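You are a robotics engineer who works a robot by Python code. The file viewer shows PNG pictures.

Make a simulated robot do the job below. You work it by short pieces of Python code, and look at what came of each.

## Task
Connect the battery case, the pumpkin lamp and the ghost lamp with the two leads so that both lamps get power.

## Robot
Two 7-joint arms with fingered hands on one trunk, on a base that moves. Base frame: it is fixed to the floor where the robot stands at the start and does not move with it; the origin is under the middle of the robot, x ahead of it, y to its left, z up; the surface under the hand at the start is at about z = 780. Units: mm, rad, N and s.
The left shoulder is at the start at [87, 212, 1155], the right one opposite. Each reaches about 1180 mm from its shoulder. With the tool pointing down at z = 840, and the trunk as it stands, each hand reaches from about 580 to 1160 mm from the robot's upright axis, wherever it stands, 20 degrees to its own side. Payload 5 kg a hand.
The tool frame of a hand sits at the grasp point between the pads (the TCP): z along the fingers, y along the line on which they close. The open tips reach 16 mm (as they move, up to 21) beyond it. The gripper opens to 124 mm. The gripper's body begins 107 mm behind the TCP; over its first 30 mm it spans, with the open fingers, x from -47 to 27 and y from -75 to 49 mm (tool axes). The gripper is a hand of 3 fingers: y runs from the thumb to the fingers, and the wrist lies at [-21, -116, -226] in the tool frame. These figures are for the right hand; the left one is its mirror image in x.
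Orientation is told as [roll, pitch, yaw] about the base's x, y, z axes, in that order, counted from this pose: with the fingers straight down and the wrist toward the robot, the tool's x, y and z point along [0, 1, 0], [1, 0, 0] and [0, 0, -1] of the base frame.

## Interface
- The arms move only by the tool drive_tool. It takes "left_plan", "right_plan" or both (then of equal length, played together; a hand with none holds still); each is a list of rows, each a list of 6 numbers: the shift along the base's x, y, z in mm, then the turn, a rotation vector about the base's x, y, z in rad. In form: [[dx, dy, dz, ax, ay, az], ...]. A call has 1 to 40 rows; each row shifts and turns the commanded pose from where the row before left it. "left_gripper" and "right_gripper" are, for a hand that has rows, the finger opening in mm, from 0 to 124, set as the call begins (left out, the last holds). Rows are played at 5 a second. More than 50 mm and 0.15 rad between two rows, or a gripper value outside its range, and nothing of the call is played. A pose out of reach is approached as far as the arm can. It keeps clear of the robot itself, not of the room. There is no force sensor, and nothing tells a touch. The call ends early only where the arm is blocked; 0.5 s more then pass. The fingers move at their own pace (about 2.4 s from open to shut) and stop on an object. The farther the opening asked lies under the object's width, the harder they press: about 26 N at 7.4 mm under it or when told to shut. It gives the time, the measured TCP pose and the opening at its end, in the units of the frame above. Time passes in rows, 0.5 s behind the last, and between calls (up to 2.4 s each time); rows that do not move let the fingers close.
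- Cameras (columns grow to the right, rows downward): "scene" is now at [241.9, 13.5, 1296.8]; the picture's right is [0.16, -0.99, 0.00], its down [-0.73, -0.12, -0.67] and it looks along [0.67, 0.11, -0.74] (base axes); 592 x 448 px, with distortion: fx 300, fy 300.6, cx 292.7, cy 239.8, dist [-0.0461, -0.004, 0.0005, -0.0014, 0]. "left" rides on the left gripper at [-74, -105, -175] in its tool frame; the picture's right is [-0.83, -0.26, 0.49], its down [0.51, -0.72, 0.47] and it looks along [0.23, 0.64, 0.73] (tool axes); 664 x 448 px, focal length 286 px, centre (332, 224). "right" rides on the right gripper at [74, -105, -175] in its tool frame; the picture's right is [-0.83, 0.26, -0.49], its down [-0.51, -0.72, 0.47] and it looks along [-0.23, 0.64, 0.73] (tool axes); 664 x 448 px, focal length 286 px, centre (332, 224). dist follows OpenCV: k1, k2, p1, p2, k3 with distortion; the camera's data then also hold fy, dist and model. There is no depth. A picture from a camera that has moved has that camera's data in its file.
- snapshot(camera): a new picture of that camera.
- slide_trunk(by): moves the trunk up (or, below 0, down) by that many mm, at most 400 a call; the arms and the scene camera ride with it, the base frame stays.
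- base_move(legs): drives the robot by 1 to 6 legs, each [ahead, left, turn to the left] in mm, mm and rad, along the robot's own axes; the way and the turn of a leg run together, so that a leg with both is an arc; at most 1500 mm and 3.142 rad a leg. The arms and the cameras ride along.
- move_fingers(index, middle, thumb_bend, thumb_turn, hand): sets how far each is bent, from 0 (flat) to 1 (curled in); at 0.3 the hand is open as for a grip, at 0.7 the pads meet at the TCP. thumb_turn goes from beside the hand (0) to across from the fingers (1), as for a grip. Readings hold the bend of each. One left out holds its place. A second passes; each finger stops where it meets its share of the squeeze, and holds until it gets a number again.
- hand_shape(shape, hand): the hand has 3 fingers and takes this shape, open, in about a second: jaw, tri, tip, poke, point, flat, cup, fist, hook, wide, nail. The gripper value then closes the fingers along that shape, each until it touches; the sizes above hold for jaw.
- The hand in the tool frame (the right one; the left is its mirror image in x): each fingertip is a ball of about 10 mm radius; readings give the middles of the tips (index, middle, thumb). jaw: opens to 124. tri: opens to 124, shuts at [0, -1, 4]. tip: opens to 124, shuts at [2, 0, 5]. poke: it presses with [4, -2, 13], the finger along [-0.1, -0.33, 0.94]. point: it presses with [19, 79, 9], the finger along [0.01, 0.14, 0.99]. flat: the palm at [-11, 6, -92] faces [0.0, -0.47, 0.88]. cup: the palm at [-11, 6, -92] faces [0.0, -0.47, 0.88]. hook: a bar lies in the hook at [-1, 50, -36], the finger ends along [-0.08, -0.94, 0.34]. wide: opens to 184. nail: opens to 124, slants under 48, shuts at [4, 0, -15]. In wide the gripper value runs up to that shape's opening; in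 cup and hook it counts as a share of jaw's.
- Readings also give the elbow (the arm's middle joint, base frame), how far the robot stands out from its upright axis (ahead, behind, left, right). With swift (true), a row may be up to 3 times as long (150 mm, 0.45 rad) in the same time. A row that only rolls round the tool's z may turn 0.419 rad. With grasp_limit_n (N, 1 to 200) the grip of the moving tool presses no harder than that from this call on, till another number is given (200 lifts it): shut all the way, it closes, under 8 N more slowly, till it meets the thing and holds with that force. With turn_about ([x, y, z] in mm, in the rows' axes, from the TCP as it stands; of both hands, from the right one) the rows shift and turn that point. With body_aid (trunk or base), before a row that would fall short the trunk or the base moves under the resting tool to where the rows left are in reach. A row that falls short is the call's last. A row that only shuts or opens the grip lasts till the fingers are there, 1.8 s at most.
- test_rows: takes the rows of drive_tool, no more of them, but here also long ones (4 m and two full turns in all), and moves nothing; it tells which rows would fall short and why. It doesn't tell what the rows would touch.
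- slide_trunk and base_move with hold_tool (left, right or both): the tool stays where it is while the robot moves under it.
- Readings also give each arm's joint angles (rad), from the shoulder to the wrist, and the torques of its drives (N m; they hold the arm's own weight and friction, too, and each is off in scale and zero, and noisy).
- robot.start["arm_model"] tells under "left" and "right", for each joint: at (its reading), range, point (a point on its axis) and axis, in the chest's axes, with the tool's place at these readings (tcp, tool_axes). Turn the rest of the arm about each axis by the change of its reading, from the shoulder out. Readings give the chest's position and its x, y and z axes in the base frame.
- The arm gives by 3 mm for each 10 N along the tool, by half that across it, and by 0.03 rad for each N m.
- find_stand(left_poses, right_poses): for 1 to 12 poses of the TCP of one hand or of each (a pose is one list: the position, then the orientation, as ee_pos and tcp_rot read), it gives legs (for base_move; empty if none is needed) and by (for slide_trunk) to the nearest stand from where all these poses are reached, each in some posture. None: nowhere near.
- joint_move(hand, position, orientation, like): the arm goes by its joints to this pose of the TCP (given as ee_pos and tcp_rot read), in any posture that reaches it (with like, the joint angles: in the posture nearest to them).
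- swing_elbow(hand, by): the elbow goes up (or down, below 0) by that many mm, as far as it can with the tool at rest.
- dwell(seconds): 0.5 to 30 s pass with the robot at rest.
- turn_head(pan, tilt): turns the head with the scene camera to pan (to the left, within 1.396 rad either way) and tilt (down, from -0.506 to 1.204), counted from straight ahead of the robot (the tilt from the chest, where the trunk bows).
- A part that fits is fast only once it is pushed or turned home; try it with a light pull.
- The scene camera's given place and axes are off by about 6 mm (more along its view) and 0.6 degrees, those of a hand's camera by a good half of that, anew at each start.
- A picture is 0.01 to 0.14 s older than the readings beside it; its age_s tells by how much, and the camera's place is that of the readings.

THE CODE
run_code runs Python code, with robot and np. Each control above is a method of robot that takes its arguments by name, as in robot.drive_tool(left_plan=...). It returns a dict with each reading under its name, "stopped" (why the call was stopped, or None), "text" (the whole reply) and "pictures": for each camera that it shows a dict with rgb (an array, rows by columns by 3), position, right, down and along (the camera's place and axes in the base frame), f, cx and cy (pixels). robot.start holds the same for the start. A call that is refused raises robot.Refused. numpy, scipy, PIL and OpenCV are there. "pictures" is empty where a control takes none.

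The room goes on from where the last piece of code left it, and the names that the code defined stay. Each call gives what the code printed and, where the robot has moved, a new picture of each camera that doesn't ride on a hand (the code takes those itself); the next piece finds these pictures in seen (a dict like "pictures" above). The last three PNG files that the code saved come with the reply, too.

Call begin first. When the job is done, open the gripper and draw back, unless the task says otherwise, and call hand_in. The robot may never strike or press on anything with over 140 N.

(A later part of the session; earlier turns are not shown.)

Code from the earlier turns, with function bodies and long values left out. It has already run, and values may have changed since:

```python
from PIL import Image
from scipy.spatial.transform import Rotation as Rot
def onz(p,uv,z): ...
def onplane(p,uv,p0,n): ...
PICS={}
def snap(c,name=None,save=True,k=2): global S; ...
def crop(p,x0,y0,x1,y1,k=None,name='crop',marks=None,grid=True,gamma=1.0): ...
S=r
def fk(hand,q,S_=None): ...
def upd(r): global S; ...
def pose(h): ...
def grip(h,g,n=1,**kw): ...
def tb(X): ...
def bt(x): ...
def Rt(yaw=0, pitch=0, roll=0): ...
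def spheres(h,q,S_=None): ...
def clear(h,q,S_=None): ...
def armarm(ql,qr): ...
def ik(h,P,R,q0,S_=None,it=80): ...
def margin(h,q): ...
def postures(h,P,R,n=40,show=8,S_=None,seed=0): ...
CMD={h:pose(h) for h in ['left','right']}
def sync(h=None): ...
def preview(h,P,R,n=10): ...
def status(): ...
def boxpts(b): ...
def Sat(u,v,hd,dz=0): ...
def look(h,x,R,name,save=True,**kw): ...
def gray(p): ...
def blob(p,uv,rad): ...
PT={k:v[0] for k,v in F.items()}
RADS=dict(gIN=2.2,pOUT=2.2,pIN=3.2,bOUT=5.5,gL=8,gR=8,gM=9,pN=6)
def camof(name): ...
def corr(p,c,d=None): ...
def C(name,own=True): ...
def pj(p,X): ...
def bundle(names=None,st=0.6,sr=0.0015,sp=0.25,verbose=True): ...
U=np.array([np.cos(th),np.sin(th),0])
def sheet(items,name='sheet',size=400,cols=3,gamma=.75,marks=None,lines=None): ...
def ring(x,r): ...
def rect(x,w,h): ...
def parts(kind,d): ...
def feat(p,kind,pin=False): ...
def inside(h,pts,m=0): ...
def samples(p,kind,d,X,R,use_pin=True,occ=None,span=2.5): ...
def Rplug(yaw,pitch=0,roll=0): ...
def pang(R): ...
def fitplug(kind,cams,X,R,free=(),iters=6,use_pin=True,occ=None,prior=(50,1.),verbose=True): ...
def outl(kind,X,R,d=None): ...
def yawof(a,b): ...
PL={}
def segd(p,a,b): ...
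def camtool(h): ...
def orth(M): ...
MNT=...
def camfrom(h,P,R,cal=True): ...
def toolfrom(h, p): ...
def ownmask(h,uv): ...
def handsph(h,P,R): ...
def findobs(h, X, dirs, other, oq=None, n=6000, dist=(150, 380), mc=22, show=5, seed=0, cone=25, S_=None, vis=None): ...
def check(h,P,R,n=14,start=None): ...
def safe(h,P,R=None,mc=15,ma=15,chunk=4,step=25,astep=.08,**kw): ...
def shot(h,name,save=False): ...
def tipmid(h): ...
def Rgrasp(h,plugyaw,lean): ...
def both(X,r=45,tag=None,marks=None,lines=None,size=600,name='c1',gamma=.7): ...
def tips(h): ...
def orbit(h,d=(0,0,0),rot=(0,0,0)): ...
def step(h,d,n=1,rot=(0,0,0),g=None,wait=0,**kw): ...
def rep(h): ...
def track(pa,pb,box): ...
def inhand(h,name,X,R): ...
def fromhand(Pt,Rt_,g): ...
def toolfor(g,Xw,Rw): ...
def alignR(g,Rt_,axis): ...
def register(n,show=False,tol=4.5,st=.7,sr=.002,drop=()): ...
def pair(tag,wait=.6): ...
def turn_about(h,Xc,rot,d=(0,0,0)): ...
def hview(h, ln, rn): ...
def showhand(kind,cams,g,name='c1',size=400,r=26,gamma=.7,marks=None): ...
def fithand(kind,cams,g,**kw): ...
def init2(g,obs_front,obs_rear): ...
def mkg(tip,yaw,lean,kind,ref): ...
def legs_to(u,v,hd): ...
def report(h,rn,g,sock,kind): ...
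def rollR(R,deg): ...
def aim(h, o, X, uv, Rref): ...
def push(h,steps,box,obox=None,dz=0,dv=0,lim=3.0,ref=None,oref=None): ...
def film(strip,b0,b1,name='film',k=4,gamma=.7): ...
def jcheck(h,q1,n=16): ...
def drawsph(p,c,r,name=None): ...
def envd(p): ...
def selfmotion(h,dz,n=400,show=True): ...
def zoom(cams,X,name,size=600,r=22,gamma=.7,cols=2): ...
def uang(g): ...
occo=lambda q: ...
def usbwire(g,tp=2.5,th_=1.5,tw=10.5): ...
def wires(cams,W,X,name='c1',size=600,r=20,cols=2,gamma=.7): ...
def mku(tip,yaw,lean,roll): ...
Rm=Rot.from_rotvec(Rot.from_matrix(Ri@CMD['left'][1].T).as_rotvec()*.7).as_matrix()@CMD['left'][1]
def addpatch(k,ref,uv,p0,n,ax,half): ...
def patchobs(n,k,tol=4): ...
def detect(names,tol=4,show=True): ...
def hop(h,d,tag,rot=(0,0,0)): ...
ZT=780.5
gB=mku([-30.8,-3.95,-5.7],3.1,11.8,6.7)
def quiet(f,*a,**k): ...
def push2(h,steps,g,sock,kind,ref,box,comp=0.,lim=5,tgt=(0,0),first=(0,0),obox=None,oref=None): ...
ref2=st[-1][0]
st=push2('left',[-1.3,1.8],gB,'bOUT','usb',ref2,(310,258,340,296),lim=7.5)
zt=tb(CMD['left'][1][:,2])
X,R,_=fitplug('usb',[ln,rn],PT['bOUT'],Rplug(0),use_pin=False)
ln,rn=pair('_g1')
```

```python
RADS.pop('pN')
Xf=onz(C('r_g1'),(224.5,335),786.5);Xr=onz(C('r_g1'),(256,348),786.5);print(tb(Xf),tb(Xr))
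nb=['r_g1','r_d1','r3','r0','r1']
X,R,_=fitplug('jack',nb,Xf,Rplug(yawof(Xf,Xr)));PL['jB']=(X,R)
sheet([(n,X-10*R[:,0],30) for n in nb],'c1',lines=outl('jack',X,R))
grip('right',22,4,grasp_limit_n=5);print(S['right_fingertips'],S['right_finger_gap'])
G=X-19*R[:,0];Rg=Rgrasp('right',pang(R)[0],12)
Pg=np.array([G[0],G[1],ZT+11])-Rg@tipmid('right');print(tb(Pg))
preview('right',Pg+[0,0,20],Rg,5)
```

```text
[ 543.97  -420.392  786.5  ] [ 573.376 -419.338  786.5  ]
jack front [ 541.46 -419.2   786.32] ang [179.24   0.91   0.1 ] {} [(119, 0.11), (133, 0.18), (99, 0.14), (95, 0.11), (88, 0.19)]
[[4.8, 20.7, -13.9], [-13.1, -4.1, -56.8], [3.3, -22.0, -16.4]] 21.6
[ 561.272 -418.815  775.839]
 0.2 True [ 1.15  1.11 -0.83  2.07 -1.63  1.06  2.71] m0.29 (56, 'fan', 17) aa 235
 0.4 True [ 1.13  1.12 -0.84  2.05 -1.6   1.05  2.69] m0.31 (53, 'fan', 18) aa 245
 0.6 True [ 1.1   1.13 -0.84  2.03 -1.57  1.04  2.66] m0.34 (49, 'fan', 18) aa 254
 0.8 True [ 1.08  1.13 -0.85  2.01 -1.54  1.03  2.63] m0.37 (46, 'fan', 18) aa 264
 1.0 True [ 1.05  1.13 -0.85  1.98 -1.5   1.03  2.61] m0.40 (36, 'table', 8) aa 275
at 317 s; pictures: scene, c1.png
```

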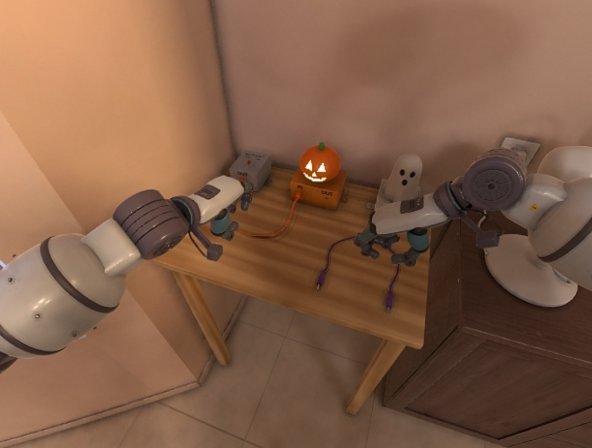

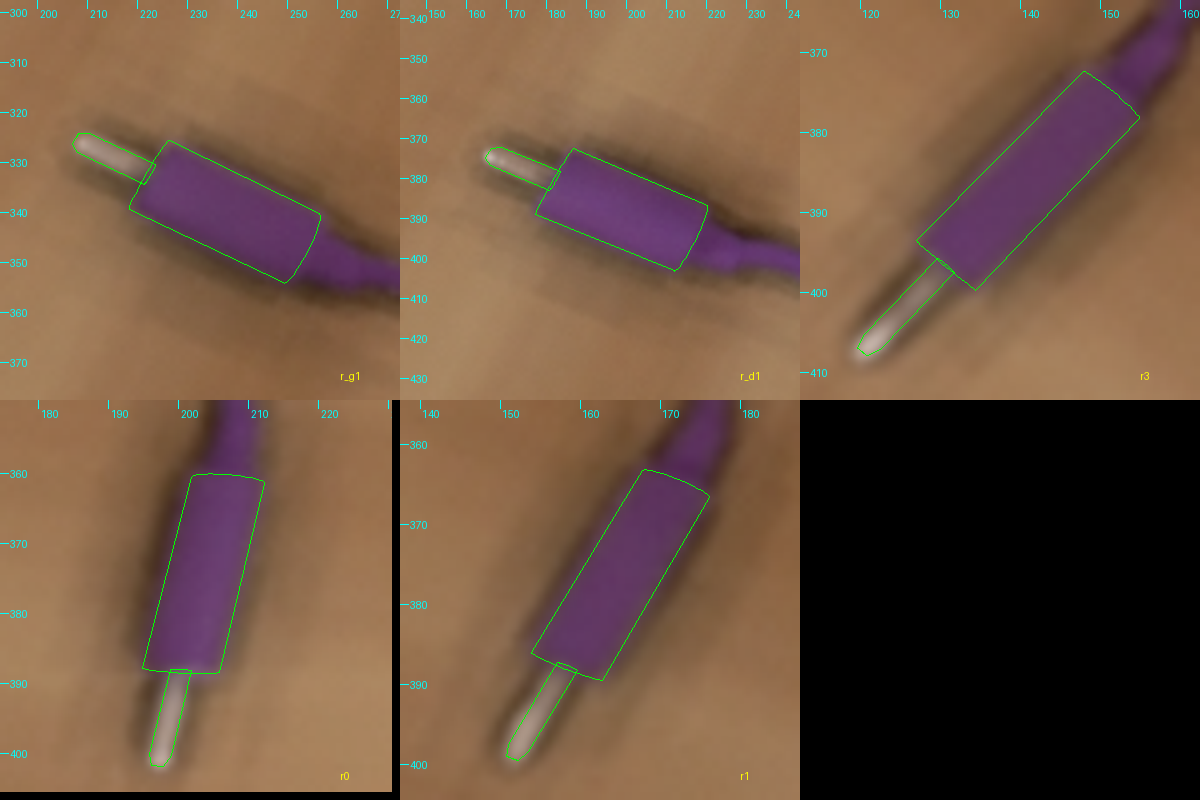

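```python
safe('right',Pg+[0,0,20],Rg,chunk=2,mc=20)
upd(robot.dwell(seconds=.5));shot('right','r_g2');register('r_g2');rep('right')
Pt,Rt_=toolfrom('right',C('r_g2'));e=tb(Pt-(Pg+[0,0,20]));print(e)
step('right',(-e[0]*.7,-e[1]*.7,-16-e[2]*.7),3,wait=2);rep('right')
prev=shot('right','r_g3');register('r_g3')
sheet([('r_g2',G,40),('r_g3',G,40)],'c1',size=600,lines=outl('jack',*PL['jB']),marks=tips('right'))
```

```text
right ok [ 560.1 -418.3  795. ] (35, 'table', 8) aa 276 m0.40 elb [ 400. -915. 1051.]
r_g2 {'fB': 0.11, 'fPI': 0.04} [ 0.3  0.1 -0.1] [-0.1  2.5  1.4]
cmd [ 561.3 -418.8  795.8] err [-1.3  0.6 -0.7] [ 3. -0. -0.] gap 21.6 [  4.8  20.7 -13.9   3.3 -22.  -16.4] tq [25.2 18.9 17.1 11.4  0.9 -0.9  0.1]
[-0.586  0.89  -0.135]
cmd [ 561.7 -419.4  779.9] err [-0.9 -0.3 -0.9] [ 3. -0. -0.] gap 21.6 [  4.8  20.7 -13.9   3.3 -22.  -16.4] tq [24.7 20.  16.9 11.8  0.8 -1.  -0. ]
r_g3 {'fB': 0.11, 'fPI': 0.08} [ 0.1 -0.3 -0.1] [1.3 1.5 0.2]
at 320 s; pictures: scene, c1.png
```

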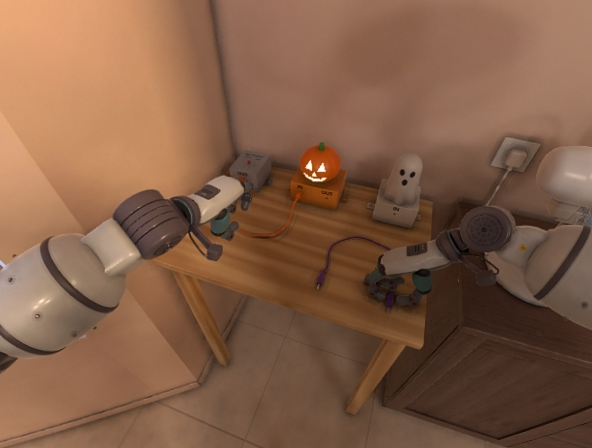

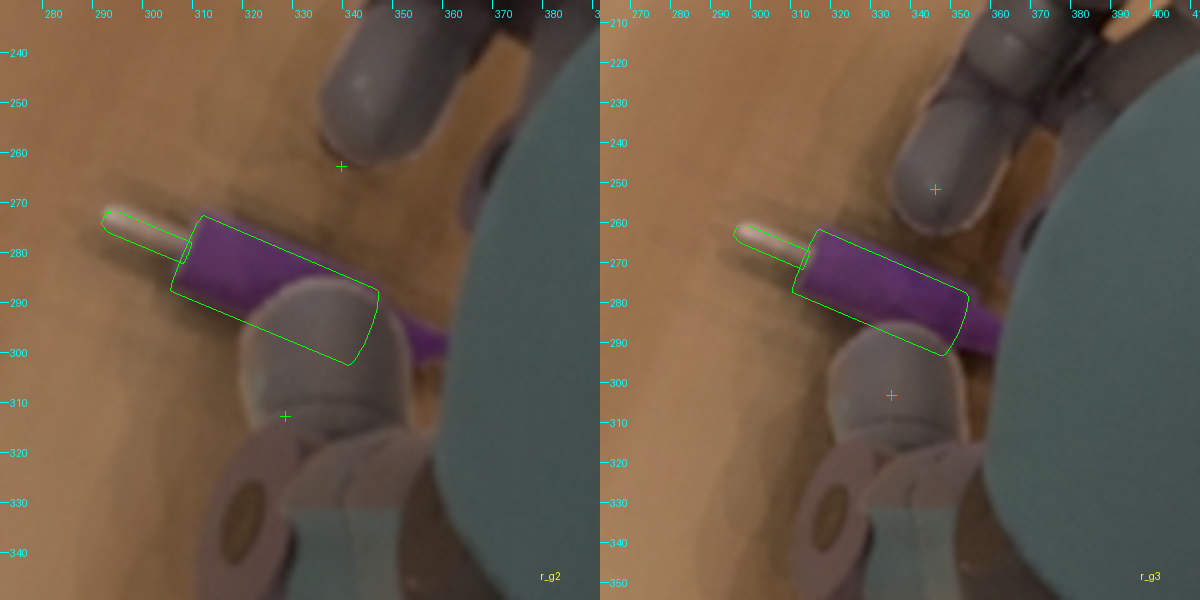

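```python
def touchdown(h,prev,box,steps=(1.5,1.2,1,1,1,1,1)):
    for s in steps:
        step(h,(0,0,-s),1,wait=2);p=snap(h,None,False);t=track(prev,p,box);prev=p
        e=tb(pose(h)[0]-CMD[h][0]);print('z%.1f'%tb(CMD[h][0])[2],e.round(1),t,np.round(S[h+'_joint torques'],1))
        if abs(t[1])<.2*s and e[2]>.3: return True
    return False
print(touchdown('right',prev,(293,254,328,280)))
```

```text
z778.4 [-1.2 -0.  -2.7] [ 0.89 -1.21  0.99] [23.8 19.1 16.5 10.8  0.7 -0.8  0.1]
z777.2 [-1.4 -1.2 -1.4] [ 0.77 -0.6   0.99] [24.1 19.2 17.3 11.2  0.9 -0.8 -0. ]
z776.2 [-0.5 -1.  -1.5] [-0.4  -0.64  0.99] [24.2 18.6 17.2 10.   0.7 -0.8 -0.1]
z775.2 [-0.5 -1.1 -0.8] [ 0.49 -0.17  0.99] [23.6 18.3 16.  10.7  0.5 -0.8 -0. ]
z774.2 [-0.9  0.5 -0. ] [-0.65 -0.09  0.99] [22.3 18.9 15.6  9.5  0.1 -0.7 -0.1]
z773.2 [-0.8  0.6  1.1] [-0.03  0.1   0.99] [23.4 19.4 15.  10.3  0.1 -0.7 -0.2]
True
at 324 s; pictures: scene
```

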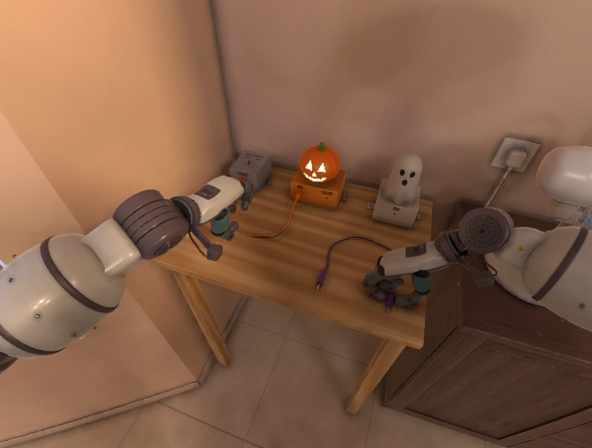

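```python
def pickup(h,tag,ease,box):
    step(h,(0,0,ease),1,wait=1)
    ns=[f'{h[0]}{tag}{i}' for i in range(4)]
    step(h,(0,0,0),1,g=0,wait=8,grasp_limit_n=5);rep(h);shot(h,ns[0])
    step(h,(0,0,16),2,wait=2);rep(h);shot(h,ns[1])
    step(h,(0,0,0),1,g=0,wait=4,grasp_limit_n=13);rep(h);shot(h,ns[2])
    step(h,(0,0,0),1,g=0,wait=4,grasp_limit_n=23);rep(h);shot(h,ns[3])
    M=Image.new('RGB',(1200,900))
    for i,n in enumerate(ns): M.paste(crop(PICS[n],*box,k=5,name=None,gamma=.7),(600*(i%2),450*(i//2)))
    M.save('c1.png')
pickup('right','_h',1.8,(265,230,385,320))
```

```text
cmd [ 561.7 -419.4  775. ] err [-0.9  0.3 -0.8] [ 3. -0. -0.] gap 5.9 [  6.3  11.2 -14.8   3.1 -16.  -17.1] tq [23.7 18.3 17.1 11.   0.4 -0.8 -0.2]
cmd [ 561.7 -419.4  791. ] err [-0.4 -1.  -1.1] [ 3. -2. -0.] gap 5.3 [  6.3  11.2 -14.8   3.1 -16.  -17.1] tq [23.6 19.8 19.4 11.6  1.  -0.7  0. ]
cmd [ 561.7 -419.4  791. ] err [-0.5 -1.  -1.1] [ 3. -0. -0.] gap 3.7 [  5.8  10.4 -13.8   2.6 -14.8 -17. ] tq [24.7 18.4 17.5 10.4  0.8 -0.9  0.1]
cmd [ 561.7 -419.4  791. ] err [-0.6 -0.9 -1.1] [ 3. -0. -0.] gap 1.8 [  5.8  10.4 -13.8   3.3 -14.8 -15.5] tq [23.8 18.5 18.8 10.6  0.9 -0.8 -0.2]
at 331 s; pictures: scene, c1.png
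```

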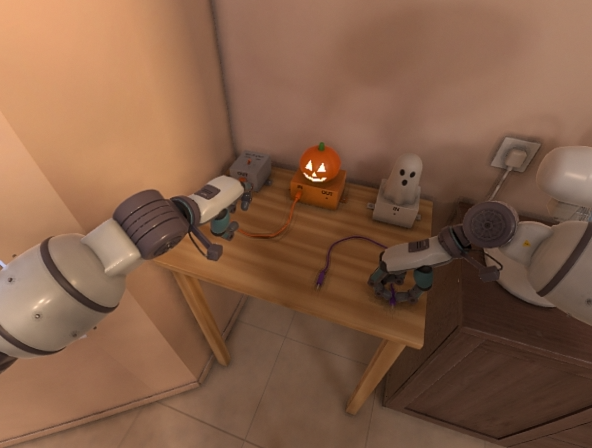

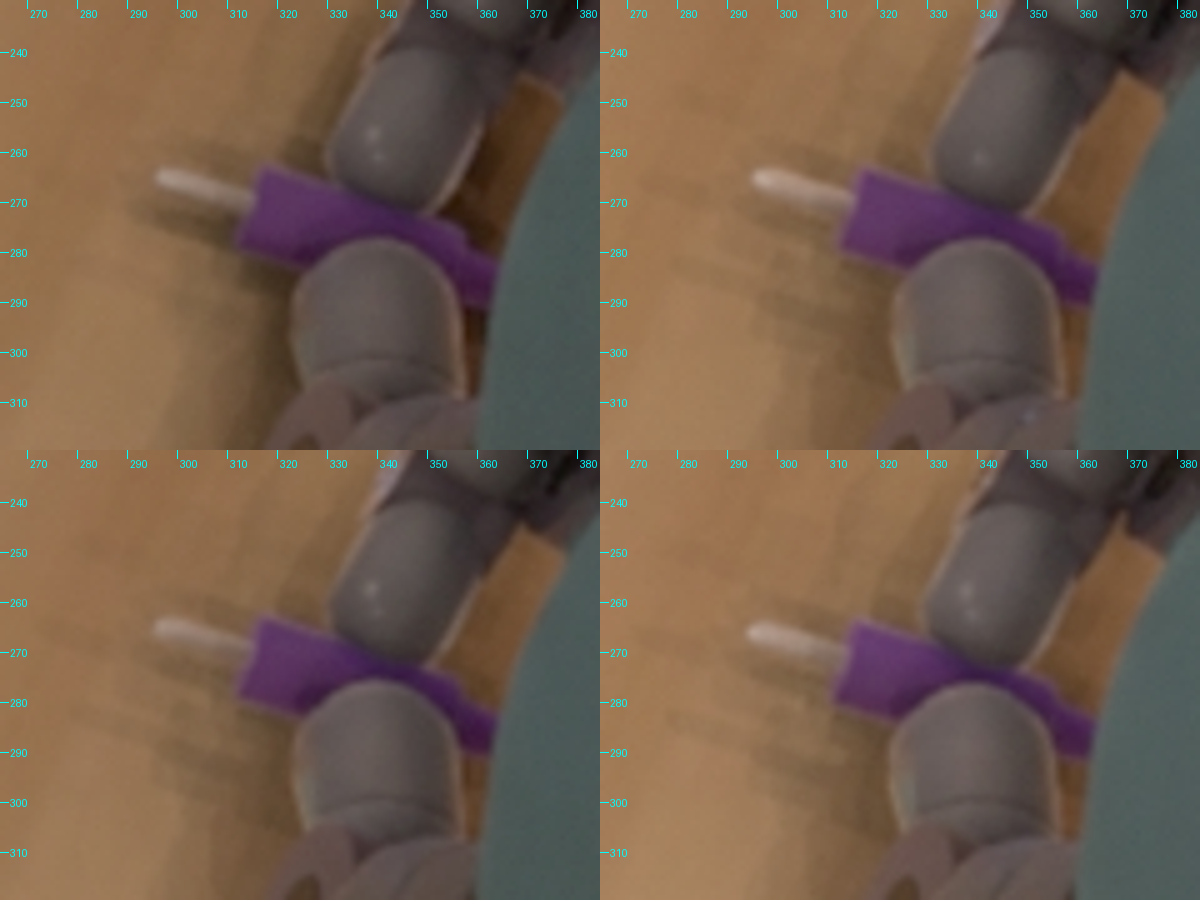

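```python
sync('right')
def chain(h,wps,n=5):
    P0,Ra=pose(h);q=np.array(S[h+'_joint angles']);o='left' if h=='right' else 'right'
    for P,R in wps:
        w=Rot.from_matrix(R@Ra.T).as_rotvec()
        for t in np.linspace(0,1,n+1)[1:]:
            q,ok=ik(h,P0+(P-P0)*t,Rot.from_rotvec(w*t).as_matrix()@Ra,q);qs={h:q,o:np.array(S[o+'_joint angles'])}
            print(' %.1f'%t,ok,np.round(q,2),'m%.2f'%margin(h,q),clear(h,q),'aa',armarm(qs['left'],qs['right'])[0],tb(fk(h,q)[2][3]).round())
        P0,Ra=P,R
W=[(bt([570,-380,880]),Rgrasp('right',180,8)),(bt([580,-320,920]),Rgrasp('right',225,5)),(bt([590,-290,920]),Rgrasp('right',270,5)),(bt([650,-270,900]),Rgrasp('right',315,5)),(bt([700,-230,860]),Rgrasp('right',360,5))]
chain('right',W,3)
```

```text
0.3 True [ 1.08  1.12 -0.83  2.01 -1.53  1.06  2.65] m0.35 (46, 'fan', 18) aa 258 [ 407. -909. 1053.]
 0.7 True [ 1.13  1.1  -0.82  2.04 -1.54  1.1   2.7 ] m0.30 (51, 'fan', 18) aa 240 [ 417. -901. 1057.]
 1.0 True [ 1.18  1.09 -0.81  2.06 -1.56  1.14  2.75] m0.25 (53, 'fan', 17) aa 224 [ 429. -892. 1060.]
 0.3 True [ 1.26  0.99 -0.84  1.98 -1.46  1.29  2.51] m0.49 (48, 'fan', 17) aa 202 [ 456. -853. 1047.]
 0.7 True [ 1.34  0.89 -0.87  1.9  -1.39  1.45  2.31] m0.56 (45, 'fanm', 18) aa 183 [ 484. -809. 1040.]
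 1.0 True [ 1.42  0.8  -0.9   1.82 -1.34  1.6   2.12] m0.41 (49, 'fanm', 17) aa 166 [ 508. -763. 1040.]
 0.3 True [ 1.47  0.72 -0.95  1.74 -1.31  1.75  1.92] m0.26 (49, 'fan', 14) aa 161 [ 524. -724. 1041.]
 0.7 True [ 1.52  0.64 -0.99  1.67 -1.3   1.89  1.73] m0.12 (56, 'fan', 14) aa 153 [ 537. -687. 1045.]
 1.0 True [ 1.59  0.59 -1.08  1.62 -1.3   1.99  1.52] m0.02 (64, 'fan', 14) aa 142 [ 551. -656. 1060.]
 0.3 True [ 1.76  0.57 -1.34  1.54 -1.25  1.98  1.24] m0.03 (65, 'fanm', 14) aa 135 [ 572. -634. 1118.]
 0.7 True [ 1.89  0.52 -1.54  1.49 -1.26  1.99  0.95] m0.02 (68, 'fanm', 14) aa 124 [ 583. -607. 1162.]
 1.0 True [ 1.99  0.47 -1.71  1.46 -1.29  1.97  0.67] m0.04 (92, 'fanm', 14) aa 109 [ 588. -580. 1201.]
 0.3 True [ 2.    0.42 -1.76  1.44 -1.42  1.99  0.42] m0.02 (104, 'fanm', 14) aa 86 [ 588. -557. 1204.]
 0.7 True [ 2.01  0.38 -1.8   1.44 -1.56  1.97  0.17] m0.04 (100, 'pumpkin', 7) aa 62 [ 587. -541. 1206.]
 1.0 True [ 2.03  0.36 -1.85  1.46 -1.69  1.92 -0.06] m0.09 (90, 'pumpkin', 7) aa 42 [ 587. -533. 1210.]
at 331 s; pictures: none, as the robot has not moved
```

```python
safe('right',bt([570,-370,870]),Rgrasp('right',180,8),chunk=2,mc=25)
safe('right',bt([570,-300,905]),Rgrasp('right',225,5),chunk=2,mc=25)
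safe('right',bt([580,-280,905]),Rgrasp('right',265,5),chunk=2,mc=25)
status()
```

```text
right ok [ 570.1 -370.   871. ] (54, 'fan', 17) aa 214 m0.24 elb [ 433. -883. 1053.]
right ok [ 568.9 -298.3  905.7] (54, 'fan', 14) aa 143 m0.43 elb [ 509. -749. 1027.]
right ok [ 578.2 -280.6  905.1] (53, 'fan', 14) aa 129 m0.20 elb [ 564. -667. 1096.]
left [589.8 -49.2 892.9] gap 29.7 elb [ 14. 191. 949.] q [ 1.03  0.8  -0.78  2.13  0.4  -0.92  0.61] m0.38 (90, 'lwall', 19)
right [ 578.2 -280.6  905.1] gap 2.3 elb [ 564. -667. 1096.] q [ 1.68  0.63 -1.26  1.63 -1.22  1.8   1.56] m0.20 (53, 'fan', 14)
aa 129 t 341.0
at 341 s; pictures: scene
```

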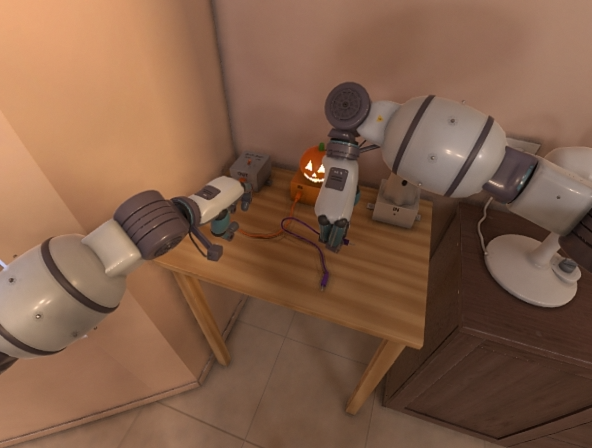

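```python
Pt,Rt_=toolfrom('right',C('r_g3'));X,R=PL['jB'];g0=((X-Pt)@Rt_+np.array([0,-3,-4.]),Rt_.T@R)
shot('right','r_i0');own=hview('right','r_i0','r_i0')
Xf=onplane(own,(312.5,271),[0,0,-6.5],[0,0,1.]);print(g0[0],Xf)
gJ=fithand('jack',[own],(Xf,Rot.from_euler('z',-.1).as_matrix()@g0[1]),prior=(1.5,.08),iters=8)
showhand('jack',[own],gJ,size=600)
Xc,Rc=fromhand(*CMD['right'],gJ);print(tb(Xc),pang(Rc))
ob=findobs('left',Xc,[-.92,-.15,-.33],[CMD['right']],S['right_joint angles'],cone=12,dist=(150,300),n=9000,mc=28,show=8)
```

```text
[20.864 -4.117 -6.575] [22.787 -5.011 -6.5  ]
jack front [22.79 -5.01 -6.5 ] tip [36.12 -6.38 -3.89] yaw -5.8 lean 11.0 [0]
[ 583.063 -302.487  913.461] [-89.23  -6.05  -0.11]
0 sc123 tcp [ 563. -433.  983.] z [0.88 0.07 0.48] D171 uv [604. 381.] dir [-0.94 -0.12 -0.31] aa82 (58, 'table', 3) q [ 1.19  0.39 -1.53  2.1  -1.08 -0.68 -0.39]
1 sc128 tcp [ 583. -403.  997.] z [0.91 0.15 0.39] D158 uv [537. 389.] dir [-0.93 -0.13 -0.34] aa51 (53, 'table', 3) q [ 1.11  0.4  -1.39  2.09 -1.17 -0.6  -0.09]
2 sc128 tcp [ 590. -413. 1012.] z [0.88 0.21 0.43] D153 uv [601. 371.] dir [-0.95 -0.22 -0.24] aa45 (69, 'table', 3) q [ 1.21  0.36 -1.49  2.09 -1.08 -0.77 -0.24]
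3 sc131 tcp [ 546. -466.  973.] z [ 0.38 -0.22  0.9 ] D161 uv [582.  63.] dir [-0.94 -0.1  -0.31] aa93 (36, 'table', 1) q [ 1.36  0.25 -1.84  1.84 -1.46 -1.07 -1.04]
4 sc132 tcp [ 584. -444.  964.] z [0.84 0.14 0.53] D169 uv [605. 391.] dir [-0.89 -0.23 -0.39] aa89 (42, 'table', 3) q [ 1.26  0.3  -1.63  2.01 -1.07 -0.87 -0.51]
5 sc134 tcp [ 508. -409. 1036.] z [0.38 0.22 0.9 ] D169 uv [616.  99.] dir [-0.93 -0.11 -0.34] aa73 (53, 'table', 3) q [ 1.2   0.32 -1.65  1.95 -1.75 -1.07 -0.44]
6 sc139 tcp [ 540. -416. 1034.] z [0.38 0.26 0.89] D161 uv [598. 114.] dir [-0.91 -0.23 -0.34] aa52 (52, 'table', 3) q [ 1.31  0.22 -1.75  1.88 -1.55 -1.26 -0.61]
7 sc140 tcp [ 581. -454.  934.] z [ 0.83 -0.03  0.56] D173 uv [613. 287.] dir [-0.96 -0.14 -0.26] aa106 (41, 'table', 5) q [ 1.42  0.26 -1.81  2.01 -0.82 -1.07 -0.95]
at 343 s; pictures: c1.png
```

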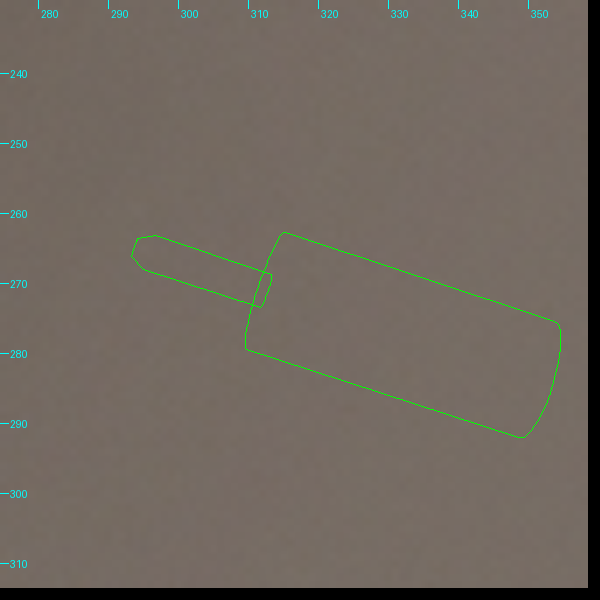

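```python
p=snap('right','rfull');p=snap('left','lfull')
print(tb(camfrom('right',*pose('right'))['position']),tb(fk('right',S['right_joint angles'])[2][[3,5]]))
```

```text
[ 678.503 -349.568 1084.008] [[ 560.291 -667.713 1096.524]
 [ 698.692 -248.026 1127.892]]
at 343 s; pictures: rfull.png, lfull.png
```

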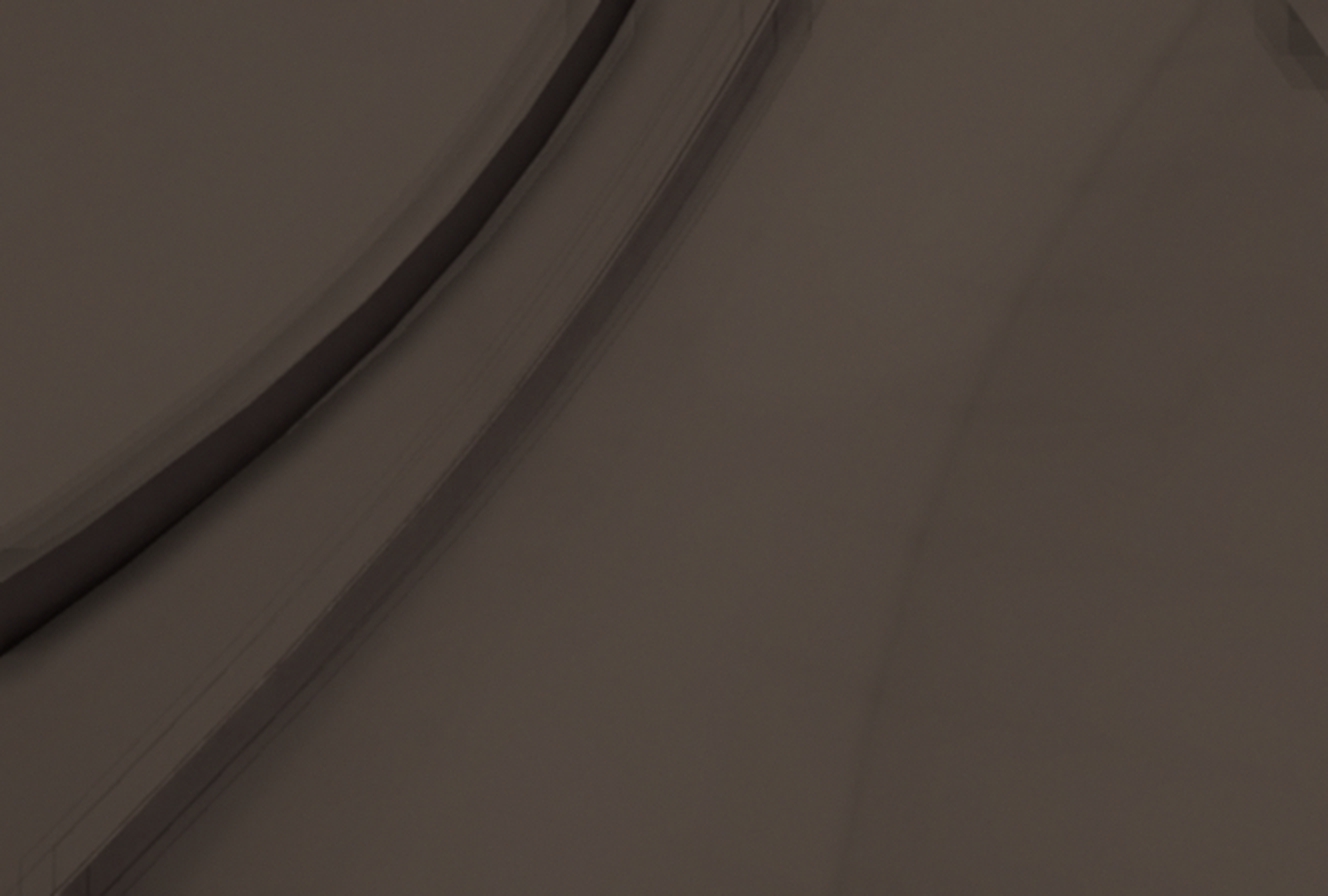

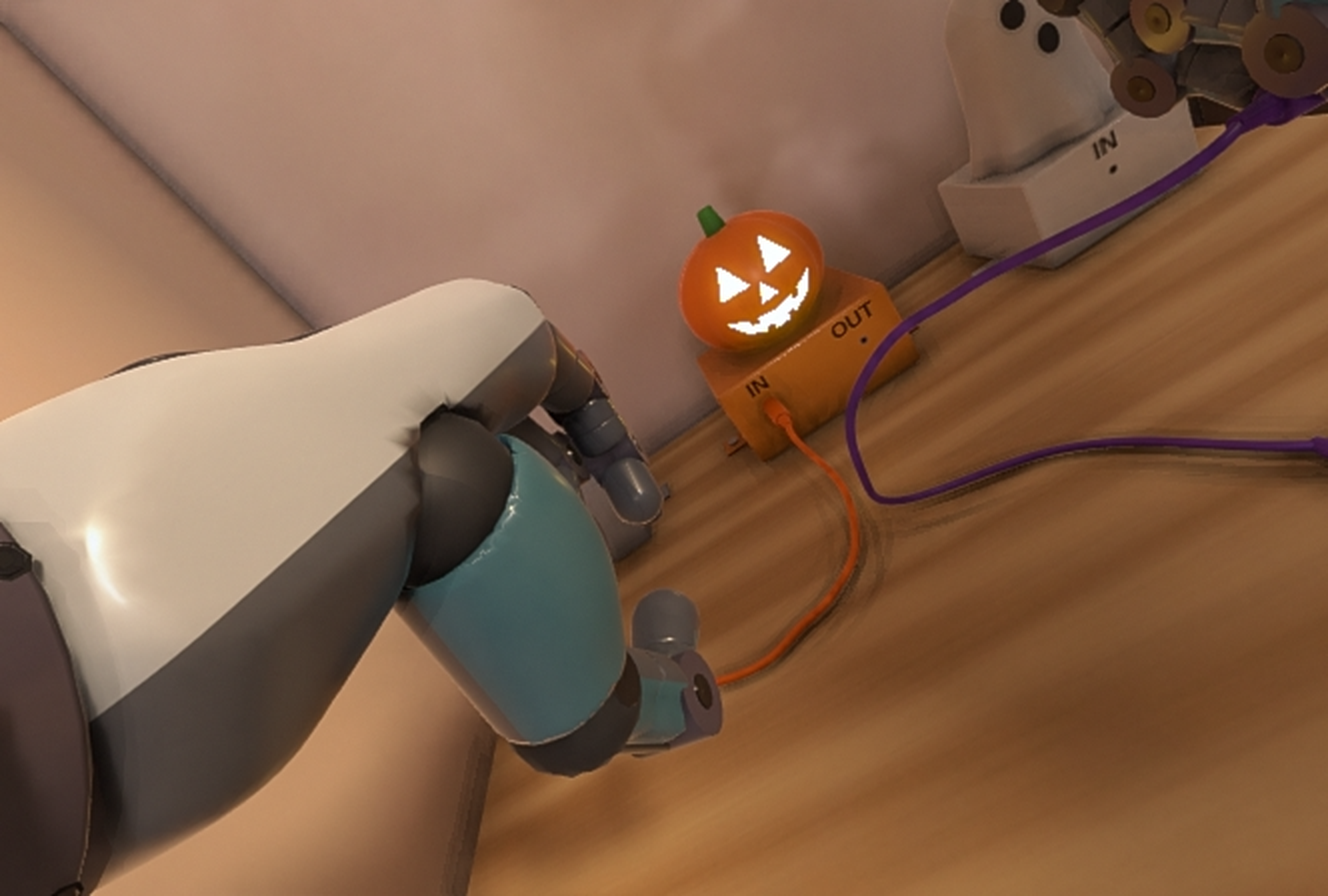

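```python
rep('right')
def camarm(h,q):
    P,R,pts,ax=fk(h,q);return round(float(segd((P+R@MNT[h][0])[None],pts[3],pts[5])[0]))
print(camarm('right',S['right_joint angles']))
w,q=selfmotion('right',160);print(w,camarm('right',q))
if w[0]>25:
    for i in range(2):
        r=upd(robot.swing_elbow(hand='right',by=80));q=np.array(S['right_joint angles']);print(tb(S['right_elbow']).round(),q.round(2),clear('right',q),camarm('right',q));rep('right')
p=snap('right','rfull')
```

```text
cmd [ 580. -280.  905.] err [-1.8 -0.6  0.1] [ 3.  3. -4.] gap 2.3 [  6.6  10.2 -13.9   4.  -15.3 -16.1] tq [41.4  2.5 17.5  8.6  0.8  0.5  0.1]
37
   [ 574. -672. 1157.] [ 1.85  0.66 -1.51  1.63 -1.1   1.67  1.5 ] (58, 'fan', 14)
   [ 581. -666. 1217.] [ 2.03  0.65 -1.76  1.63 -0.97  1.54  1.42] (86, 'fan', 14)
(52, 'fan', 14) 70
[ 576. -676. 1171.] [ 1.9   0.66 -1.58  1.64 -1.06  1.64  1.48] (62, 'fan', 14) 52
cmd [ 580. -280.  905.] err [-1.  -0.6  0.5] [-2. -3. -5.] gap 2.3 [  6.6  10.2 -13.9   4.  -15.3 -16.1] tq [41.5  0.2 19.6  6.2  1.1  0.3 -0. ]
[ 580. -658. 1249.] [ 2.11  0.63 -1.88  1.63 -0.9   1.48  1.38] (105, 'fanm', 15) 68
cmd [ 580. -280.  905.] err [-0.9 -0.5  0.4] [-2. -3. -3.] gap 2.3 [  7.1   9.7 -14.1   4.  -15.3 -16.1] tq [42.  -2.4 19.8  5.   0.8  0.7 -0.2]
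at 346 s; pictures: scene, rfull.png
```

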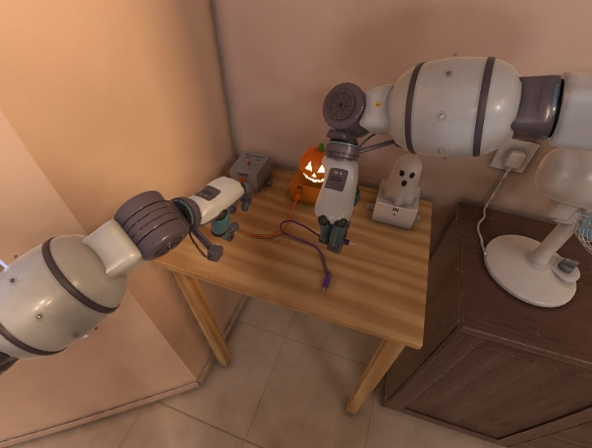

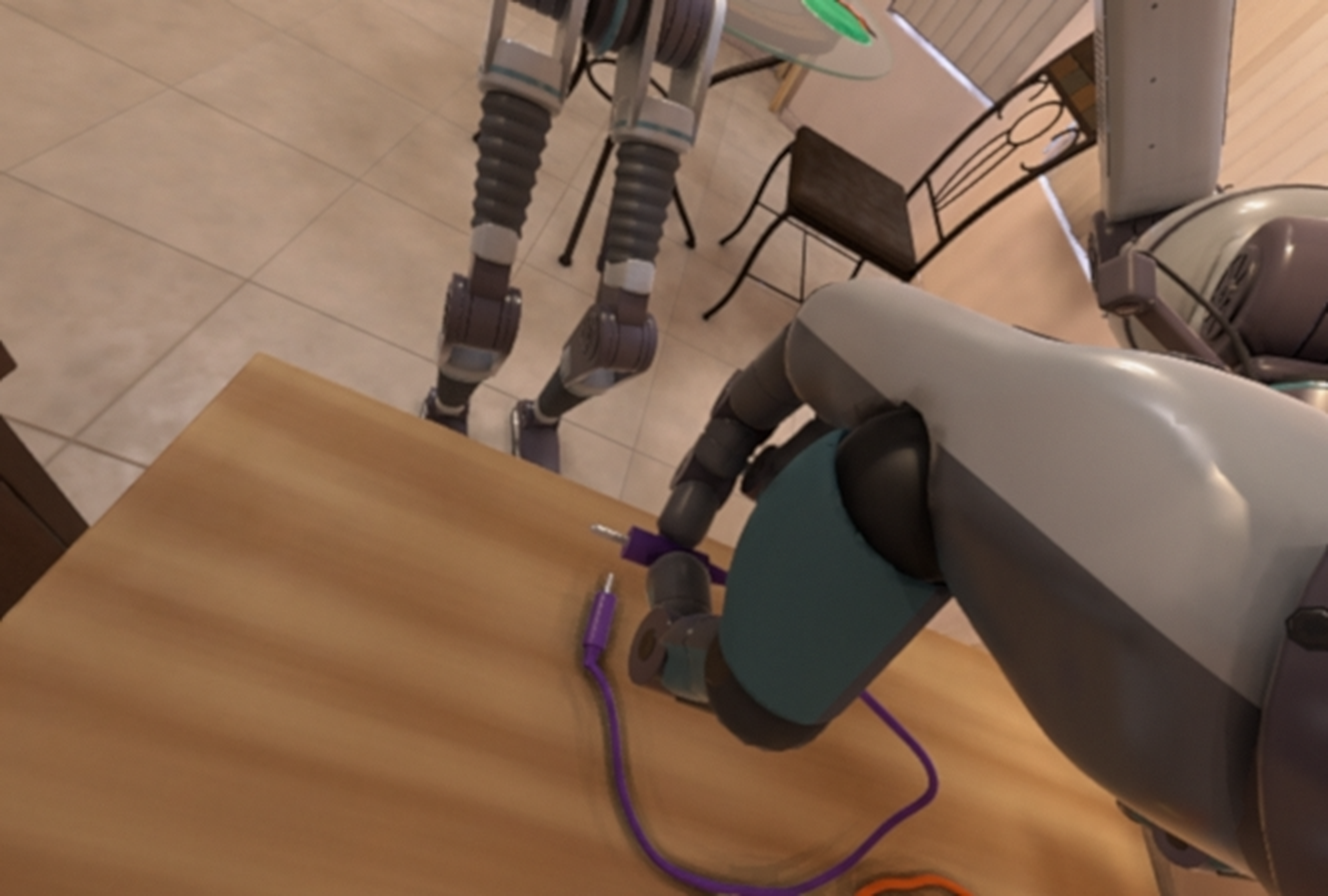

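```python
Rref=toolfrom('left',C('l_a3'))[1]
for oo,uv in [((375,-300,850),(560,110)),((385,-305,845),(570,100)),((385,-290,850),(590,110))]:
    Pa,Ra=aim('left',bt(oo),Xc,uv,Rref);print(tb(Pa).round(),check('left',Pa,Ra),pj(camfrom('left',Pa,Ra),np.array([PT[k] for k in ['gIN','pOUT','fB','gM']])).round().tolist())
```

```text
[ 520. -140.  876.] (True, (55, 'table', 7), 77, np.float64(0.27)) [[797.0, 195.0], [542.0, 274.0], [384.0, 312.0], [709.0, 113.0]]
[ 522. -138.  872.] (True, (48, 'table', 7), 77, np.float64(0.27)) [[847.0, 195.0], [556.0, 275.0], [391.0, 309.0], [748.0, 105.0]]
[ 530. -131.  881.] (True, (55, 'table', 7), 82, np.float64(0.28)) [[843.0, 218.0], [555.0, 290.0], [385.0, 322.0], [743.0, 127.0]]
at 346 s; pictures: none, as the robot has not moved
```

```python
Pa,Ra=aim('left',bt((372,-300,850)),Xc,(565,110),Rref)
safe('left',Pa,Ra,chunk=2,mc=25)
pair('_i1')
Xc=fromhand(*CMD['right'],gJ)[0]
safe('right',*turn_about('right',Xc,(0,0,.4),(0,0,5)),chunk=2);pair('_i2')
Xc=fromhand(*CMD['right'],gJ)[0]
safe('right',*turn_about('right',Xc,(0,0,-.2),(0,10,15)),chunk=2);pair('_i3');print(camarm('right',S['right_joint angles']))
cj=[hview('right',c+t,'r'+t) for t in ['_i1','_i2','_i3'] for c in 'lr']
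showhand('jack',[cj[i] for i in (0,2,4,1,3,5)],gJ,size=400,r=24)
```

```text
left ok [ 514.8 -137.8  876.1] (56, 'table', 7) aa 81 m0.39 elb [-139. -135.  762.]
l_i1 {'pOUT': 0.02, 'fB': 0.07, 'fPO': 0.04, 'fPI': 0.03} [ 0.3 -0.2  0. ] [ 0.5  1.3 -0.7]
r_i1 no marks
right ok [ 570.9 -282.8  910.6] (120, 'fanm', 14) aa 89 m0.36 elb [ 584. -626. 1254.]
l_i2 {'pOUT': 0.02, 'fPO': 0.05, 'fPI': 0.08} [ 0.3 -0.1 -0.1] [ 0.2  1.2 -0.6]
r_i2 no marks
right ok [ 574.4 -270.5  924.9] (122, 'fanm', 14) aa 79 m0.42 elb [ 585. -635. 1259.]
l_i3 {'pOUT': 0.01, 'fB': 0.08, 'fPO': 0.03, 'fPI': 0.07} [ 0.2 -0.1 -0. ] [ 0.3  1.3 -0.7]
r_i3 no marks
69
at 359 s; pictures: scene, c1.png
```

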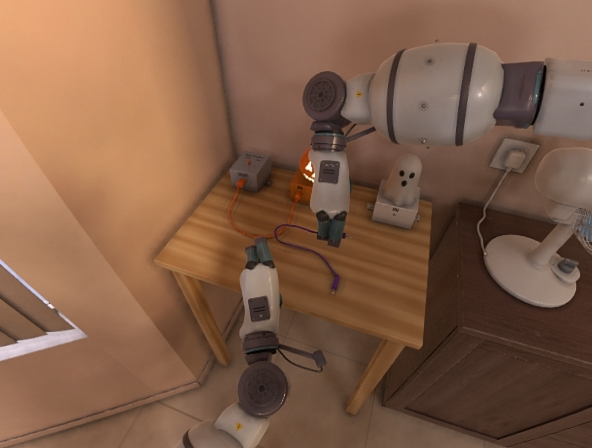

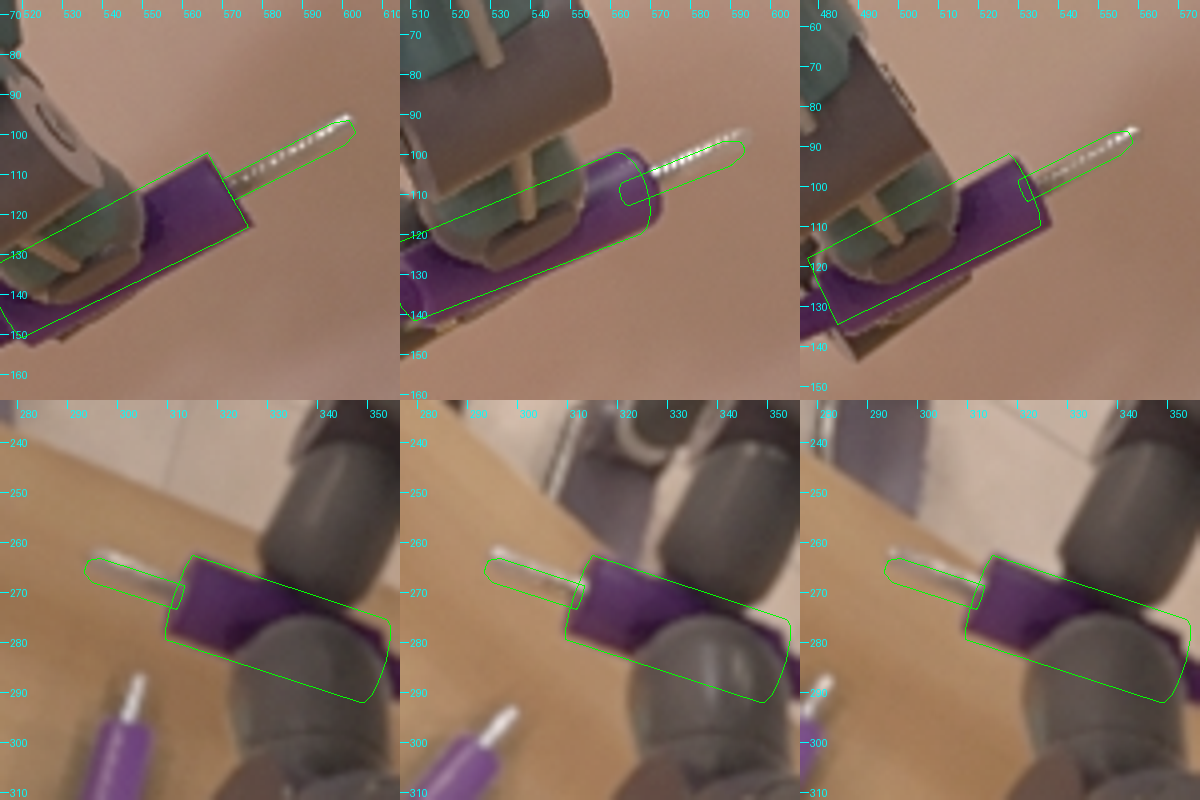

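```python
def occfor(p,h='right',rad=12):
    f=np.array(S[h+'_fingertips'])[[0,2]];i=np.argmin(np.linalg.norm(f-p['position'],axis=1));c=f[i];uv=pj(p,c);r=rad*p['f']/((c-p['position'])@p['along'])
    return lambda q:np.linalg.norm(q-uv)<r
ocj=[occfor(p) for p in cj]
gs=[fithand('jack',cj[2*i:2*i+2],gJ,occ=ocj[2*i:2*i+2],iters=9) for i in range(3)]
gs2=[fithand('jack',cj[2*i:2*i+2],gJ,occ=ocj[2*i:2*i+2],iters=9,use_pin=False) for i in range(3)]
gJ=fithand('jack',cj,gs[0],occ=ocj,iters=9)
showhand('jack',[cj[i] for i in (0,2,4,1,3,5)],gJ,size=400,r=19)
```

```text
jack front [22.75 -3.85 -5.76] tip [36.23 -4.28 -3.65] yaw -1.8 lean 8.9 [144, 97]
jack front [23.91 -4.26 -6.43] tip [37.41 -4.81 -4.52] yaw -2.3 lean 8.1 [148, 83]
jack front [23.31 -3.02 -4.45] tip [36.72 -2.95 -1.89] yaw 0.3 lean 10.8 [125, 84]
jack front [22.81 -4.05 -6.09] tip [36.33 -4.54 -4.21] yaw -2.1 lean 7.9 [149, 97]
jack front [24.01 -4.61 -6.7 ] tip [37.54 -5.37 -4.97] yaw -3.2 lean 7.3 [161, 80]
jack front [23.01 -4.35 -5.23] tip [36.47 -5.65 -3.32] yaw -5.5 lean 8.0 [126, 66]
jack front [22.86 -3.88 -6.06] tip [36.37 -4.37 -4.15] yaw -2.1 lean 8.0 [149, 98, 142, 96, 131, 85]
at 359 s; pictures: c1.png
```

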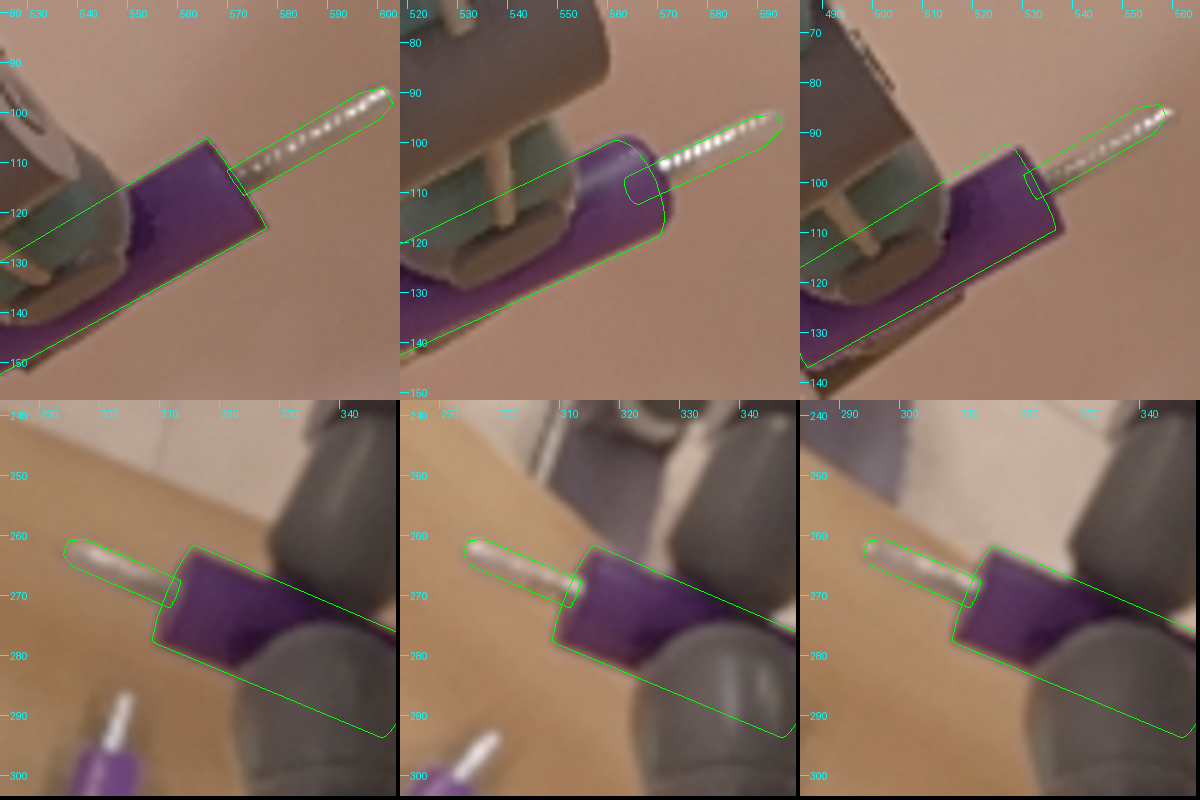

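```python
gJ=mkg([36.45,-4.3,-3.95],-2.1,8.3,'jack',gJ[1])
Ri=alignR(gJ,Rt(-90,8),U);Rr=rollR(Ri,-16);Pr=PT['pOUT']-Rr@gJ[0];print(tb(Pr))
Pob,Rob=toolfrom('left',C('l_b2'))
Pa,Ra=aim('left',bt((600,-400,840)),PT['pOUT'],(520,165),Rob)
for st_ in [(-40,-410,22),(-10,-400,22),(0,-380,22)]:
    S_=Sat(*st_);q,ok=ik('right',Pr,Rr,[2.06,0.02,-2.24,0.95,-1.46,1.85,-0.24],S_);print(st_,q.round(2),ok,clear('right',q,S_))
    q2,ok=ik('left',Pa,Ra,[0.69,-0.01,-0.83,1.78,-1.49,-1.43,0.9],S_);print('   ',q2.round(2),ok,clear('left',q2,S_),tb(Pa).round())
    a,ra=spheres('left',q2,S_);q3,_=ik('right',Pr-35*U,Rr,q,S_);b,rb=spheres('right',q3,S_);print('   aa',(np.linalg.norm(a[:,None]-b[None],axis=2)-ra[:,None]-rb[None]).min())
```

```text
[ 785.734 -206.529  811.986]
(-40, -410, 22) [ 2.03 -0.02 -2.3   0.86 -1.53  1.85 -0.32] True (0, 'pumpkin', 0)
    [ 0.74 -0.13 -0.83  1.6  -1.56 -1.52  0.94] True (31, 'table', 19) [ 629. -186.  867.]
   aa 27.952650235626635
(-10, -400, 22) [ 2.07  0.03 -2.29  1.01 -1.51  1.85 -0.21] True (0, 'pumpkin', 0)
    [ 0.69 -0.11 -0.85  1.67 -1.59 -1.54  0.92] True (28, 'table', 19) [ 629. -186.  867.]
   aa 27.958434927908314
(0, -380, 22) [ 2.09  0.08 -2.29  1.11 -1.51  1.84 -0.17] True (0, 'pumpkin', 0)
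    [ 0.68 -0.13 -0.88  1.67 -1.61 -1.56  0.91] True (27, 'table', 19) [ 629. -186.  867.]
   aa 27.98399966683425
at 359 s; pictures: none, as the robot has not moved
```

```python
L=legs_to(-15,-400,22)
upd(robot.base_move(legs=[list(map(float,L[0]))],hold_tool='both'));sync();status()
safe('right',bt([650,-270,900]),Rgrasp('right',325,6),chunk=3,mc=25)
safe('right',bt([710,-225,850]),Ri,chunk=3,mc=25)
safe('right',Pr-U*(13.65+40),Rr,chunk=3,mc=20);status()
preview('left',Pa,Ra,5)
```

```text
left [ 515.  -137.6  875.7] gap 29.7 elb [-137. -128.  767.] q [ 0.24  0.22 -0.61  2.16 -1.65 -0.74  1.59] m0.35 (55, 'table', 7)
right [ 574.7 -270.   924.8] gap 1.6 elb [ 608. -634. 1259.] q [ 2.15  0.61 -1.88  1.71 -0.92  1.55  1.3 ] m0.45 (112, 'fanm', 14)
aa 78 t 361.1
right ok [ 650.6 -271.3  898.2] (133, 'pumpkin', 7) aa 134 m0.19 elb [ 612. -560. 1278.]
right ok [ 709.7 -225.4  850.4] (79, 'pumpkin', 7) aa 136 m0.26 elb [ 610. -501. 1268.]
right ok [ 732.2 -205.5  813.1] (41, 'table', 8) aa 122 m0.09 elb [ 584. -400. 1218.]
left [ 514.8 -138.7  875.8] gap 29.7 elb [-141. -129.  765.] q [ 0.24  0.22 -0.61  2.16 -1.65 -0.74  1.59] m0.35 (56, 'table', 7)
right [ 732.2 -205.5  813.1] gap 2.1 elb [ 584. -400. 1218.] q [ 2.07  0.1  -2.18  1.2  -1.55  1.92 -0.07] m0.09 (41, 'table', 8)
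aa 122 t 371.5
 0.2 True [ 0.26  0.08 -0.61  2.11 -1.64 -0.8   1.38] m0.40 (56, 'table', 7) aa 101
 0.4 True [ 0.3  -0.05 -0.62  2.04 -1.68 -0.88  1.22] m0.35 (44, 'table', 3) aa 84
 0.6 True [ 0.35 -0.17 -0.62  1.94 -1.74 -0.97  1.11] m0.23 (42, 'table', 3) aa 64
 0.8 True [ 0.41 -0.28 -0.61  1.81 -1.82 -1.07  1.03] m0.13 (38, 'table', 3) aa 36
 1.0 True [ 0.48 -0.37 -0.58  1.66 -1.9  -1.18  0.97] m0.03 (31, 'table', 3) aa 12
at 372 s; pictures: scene
```

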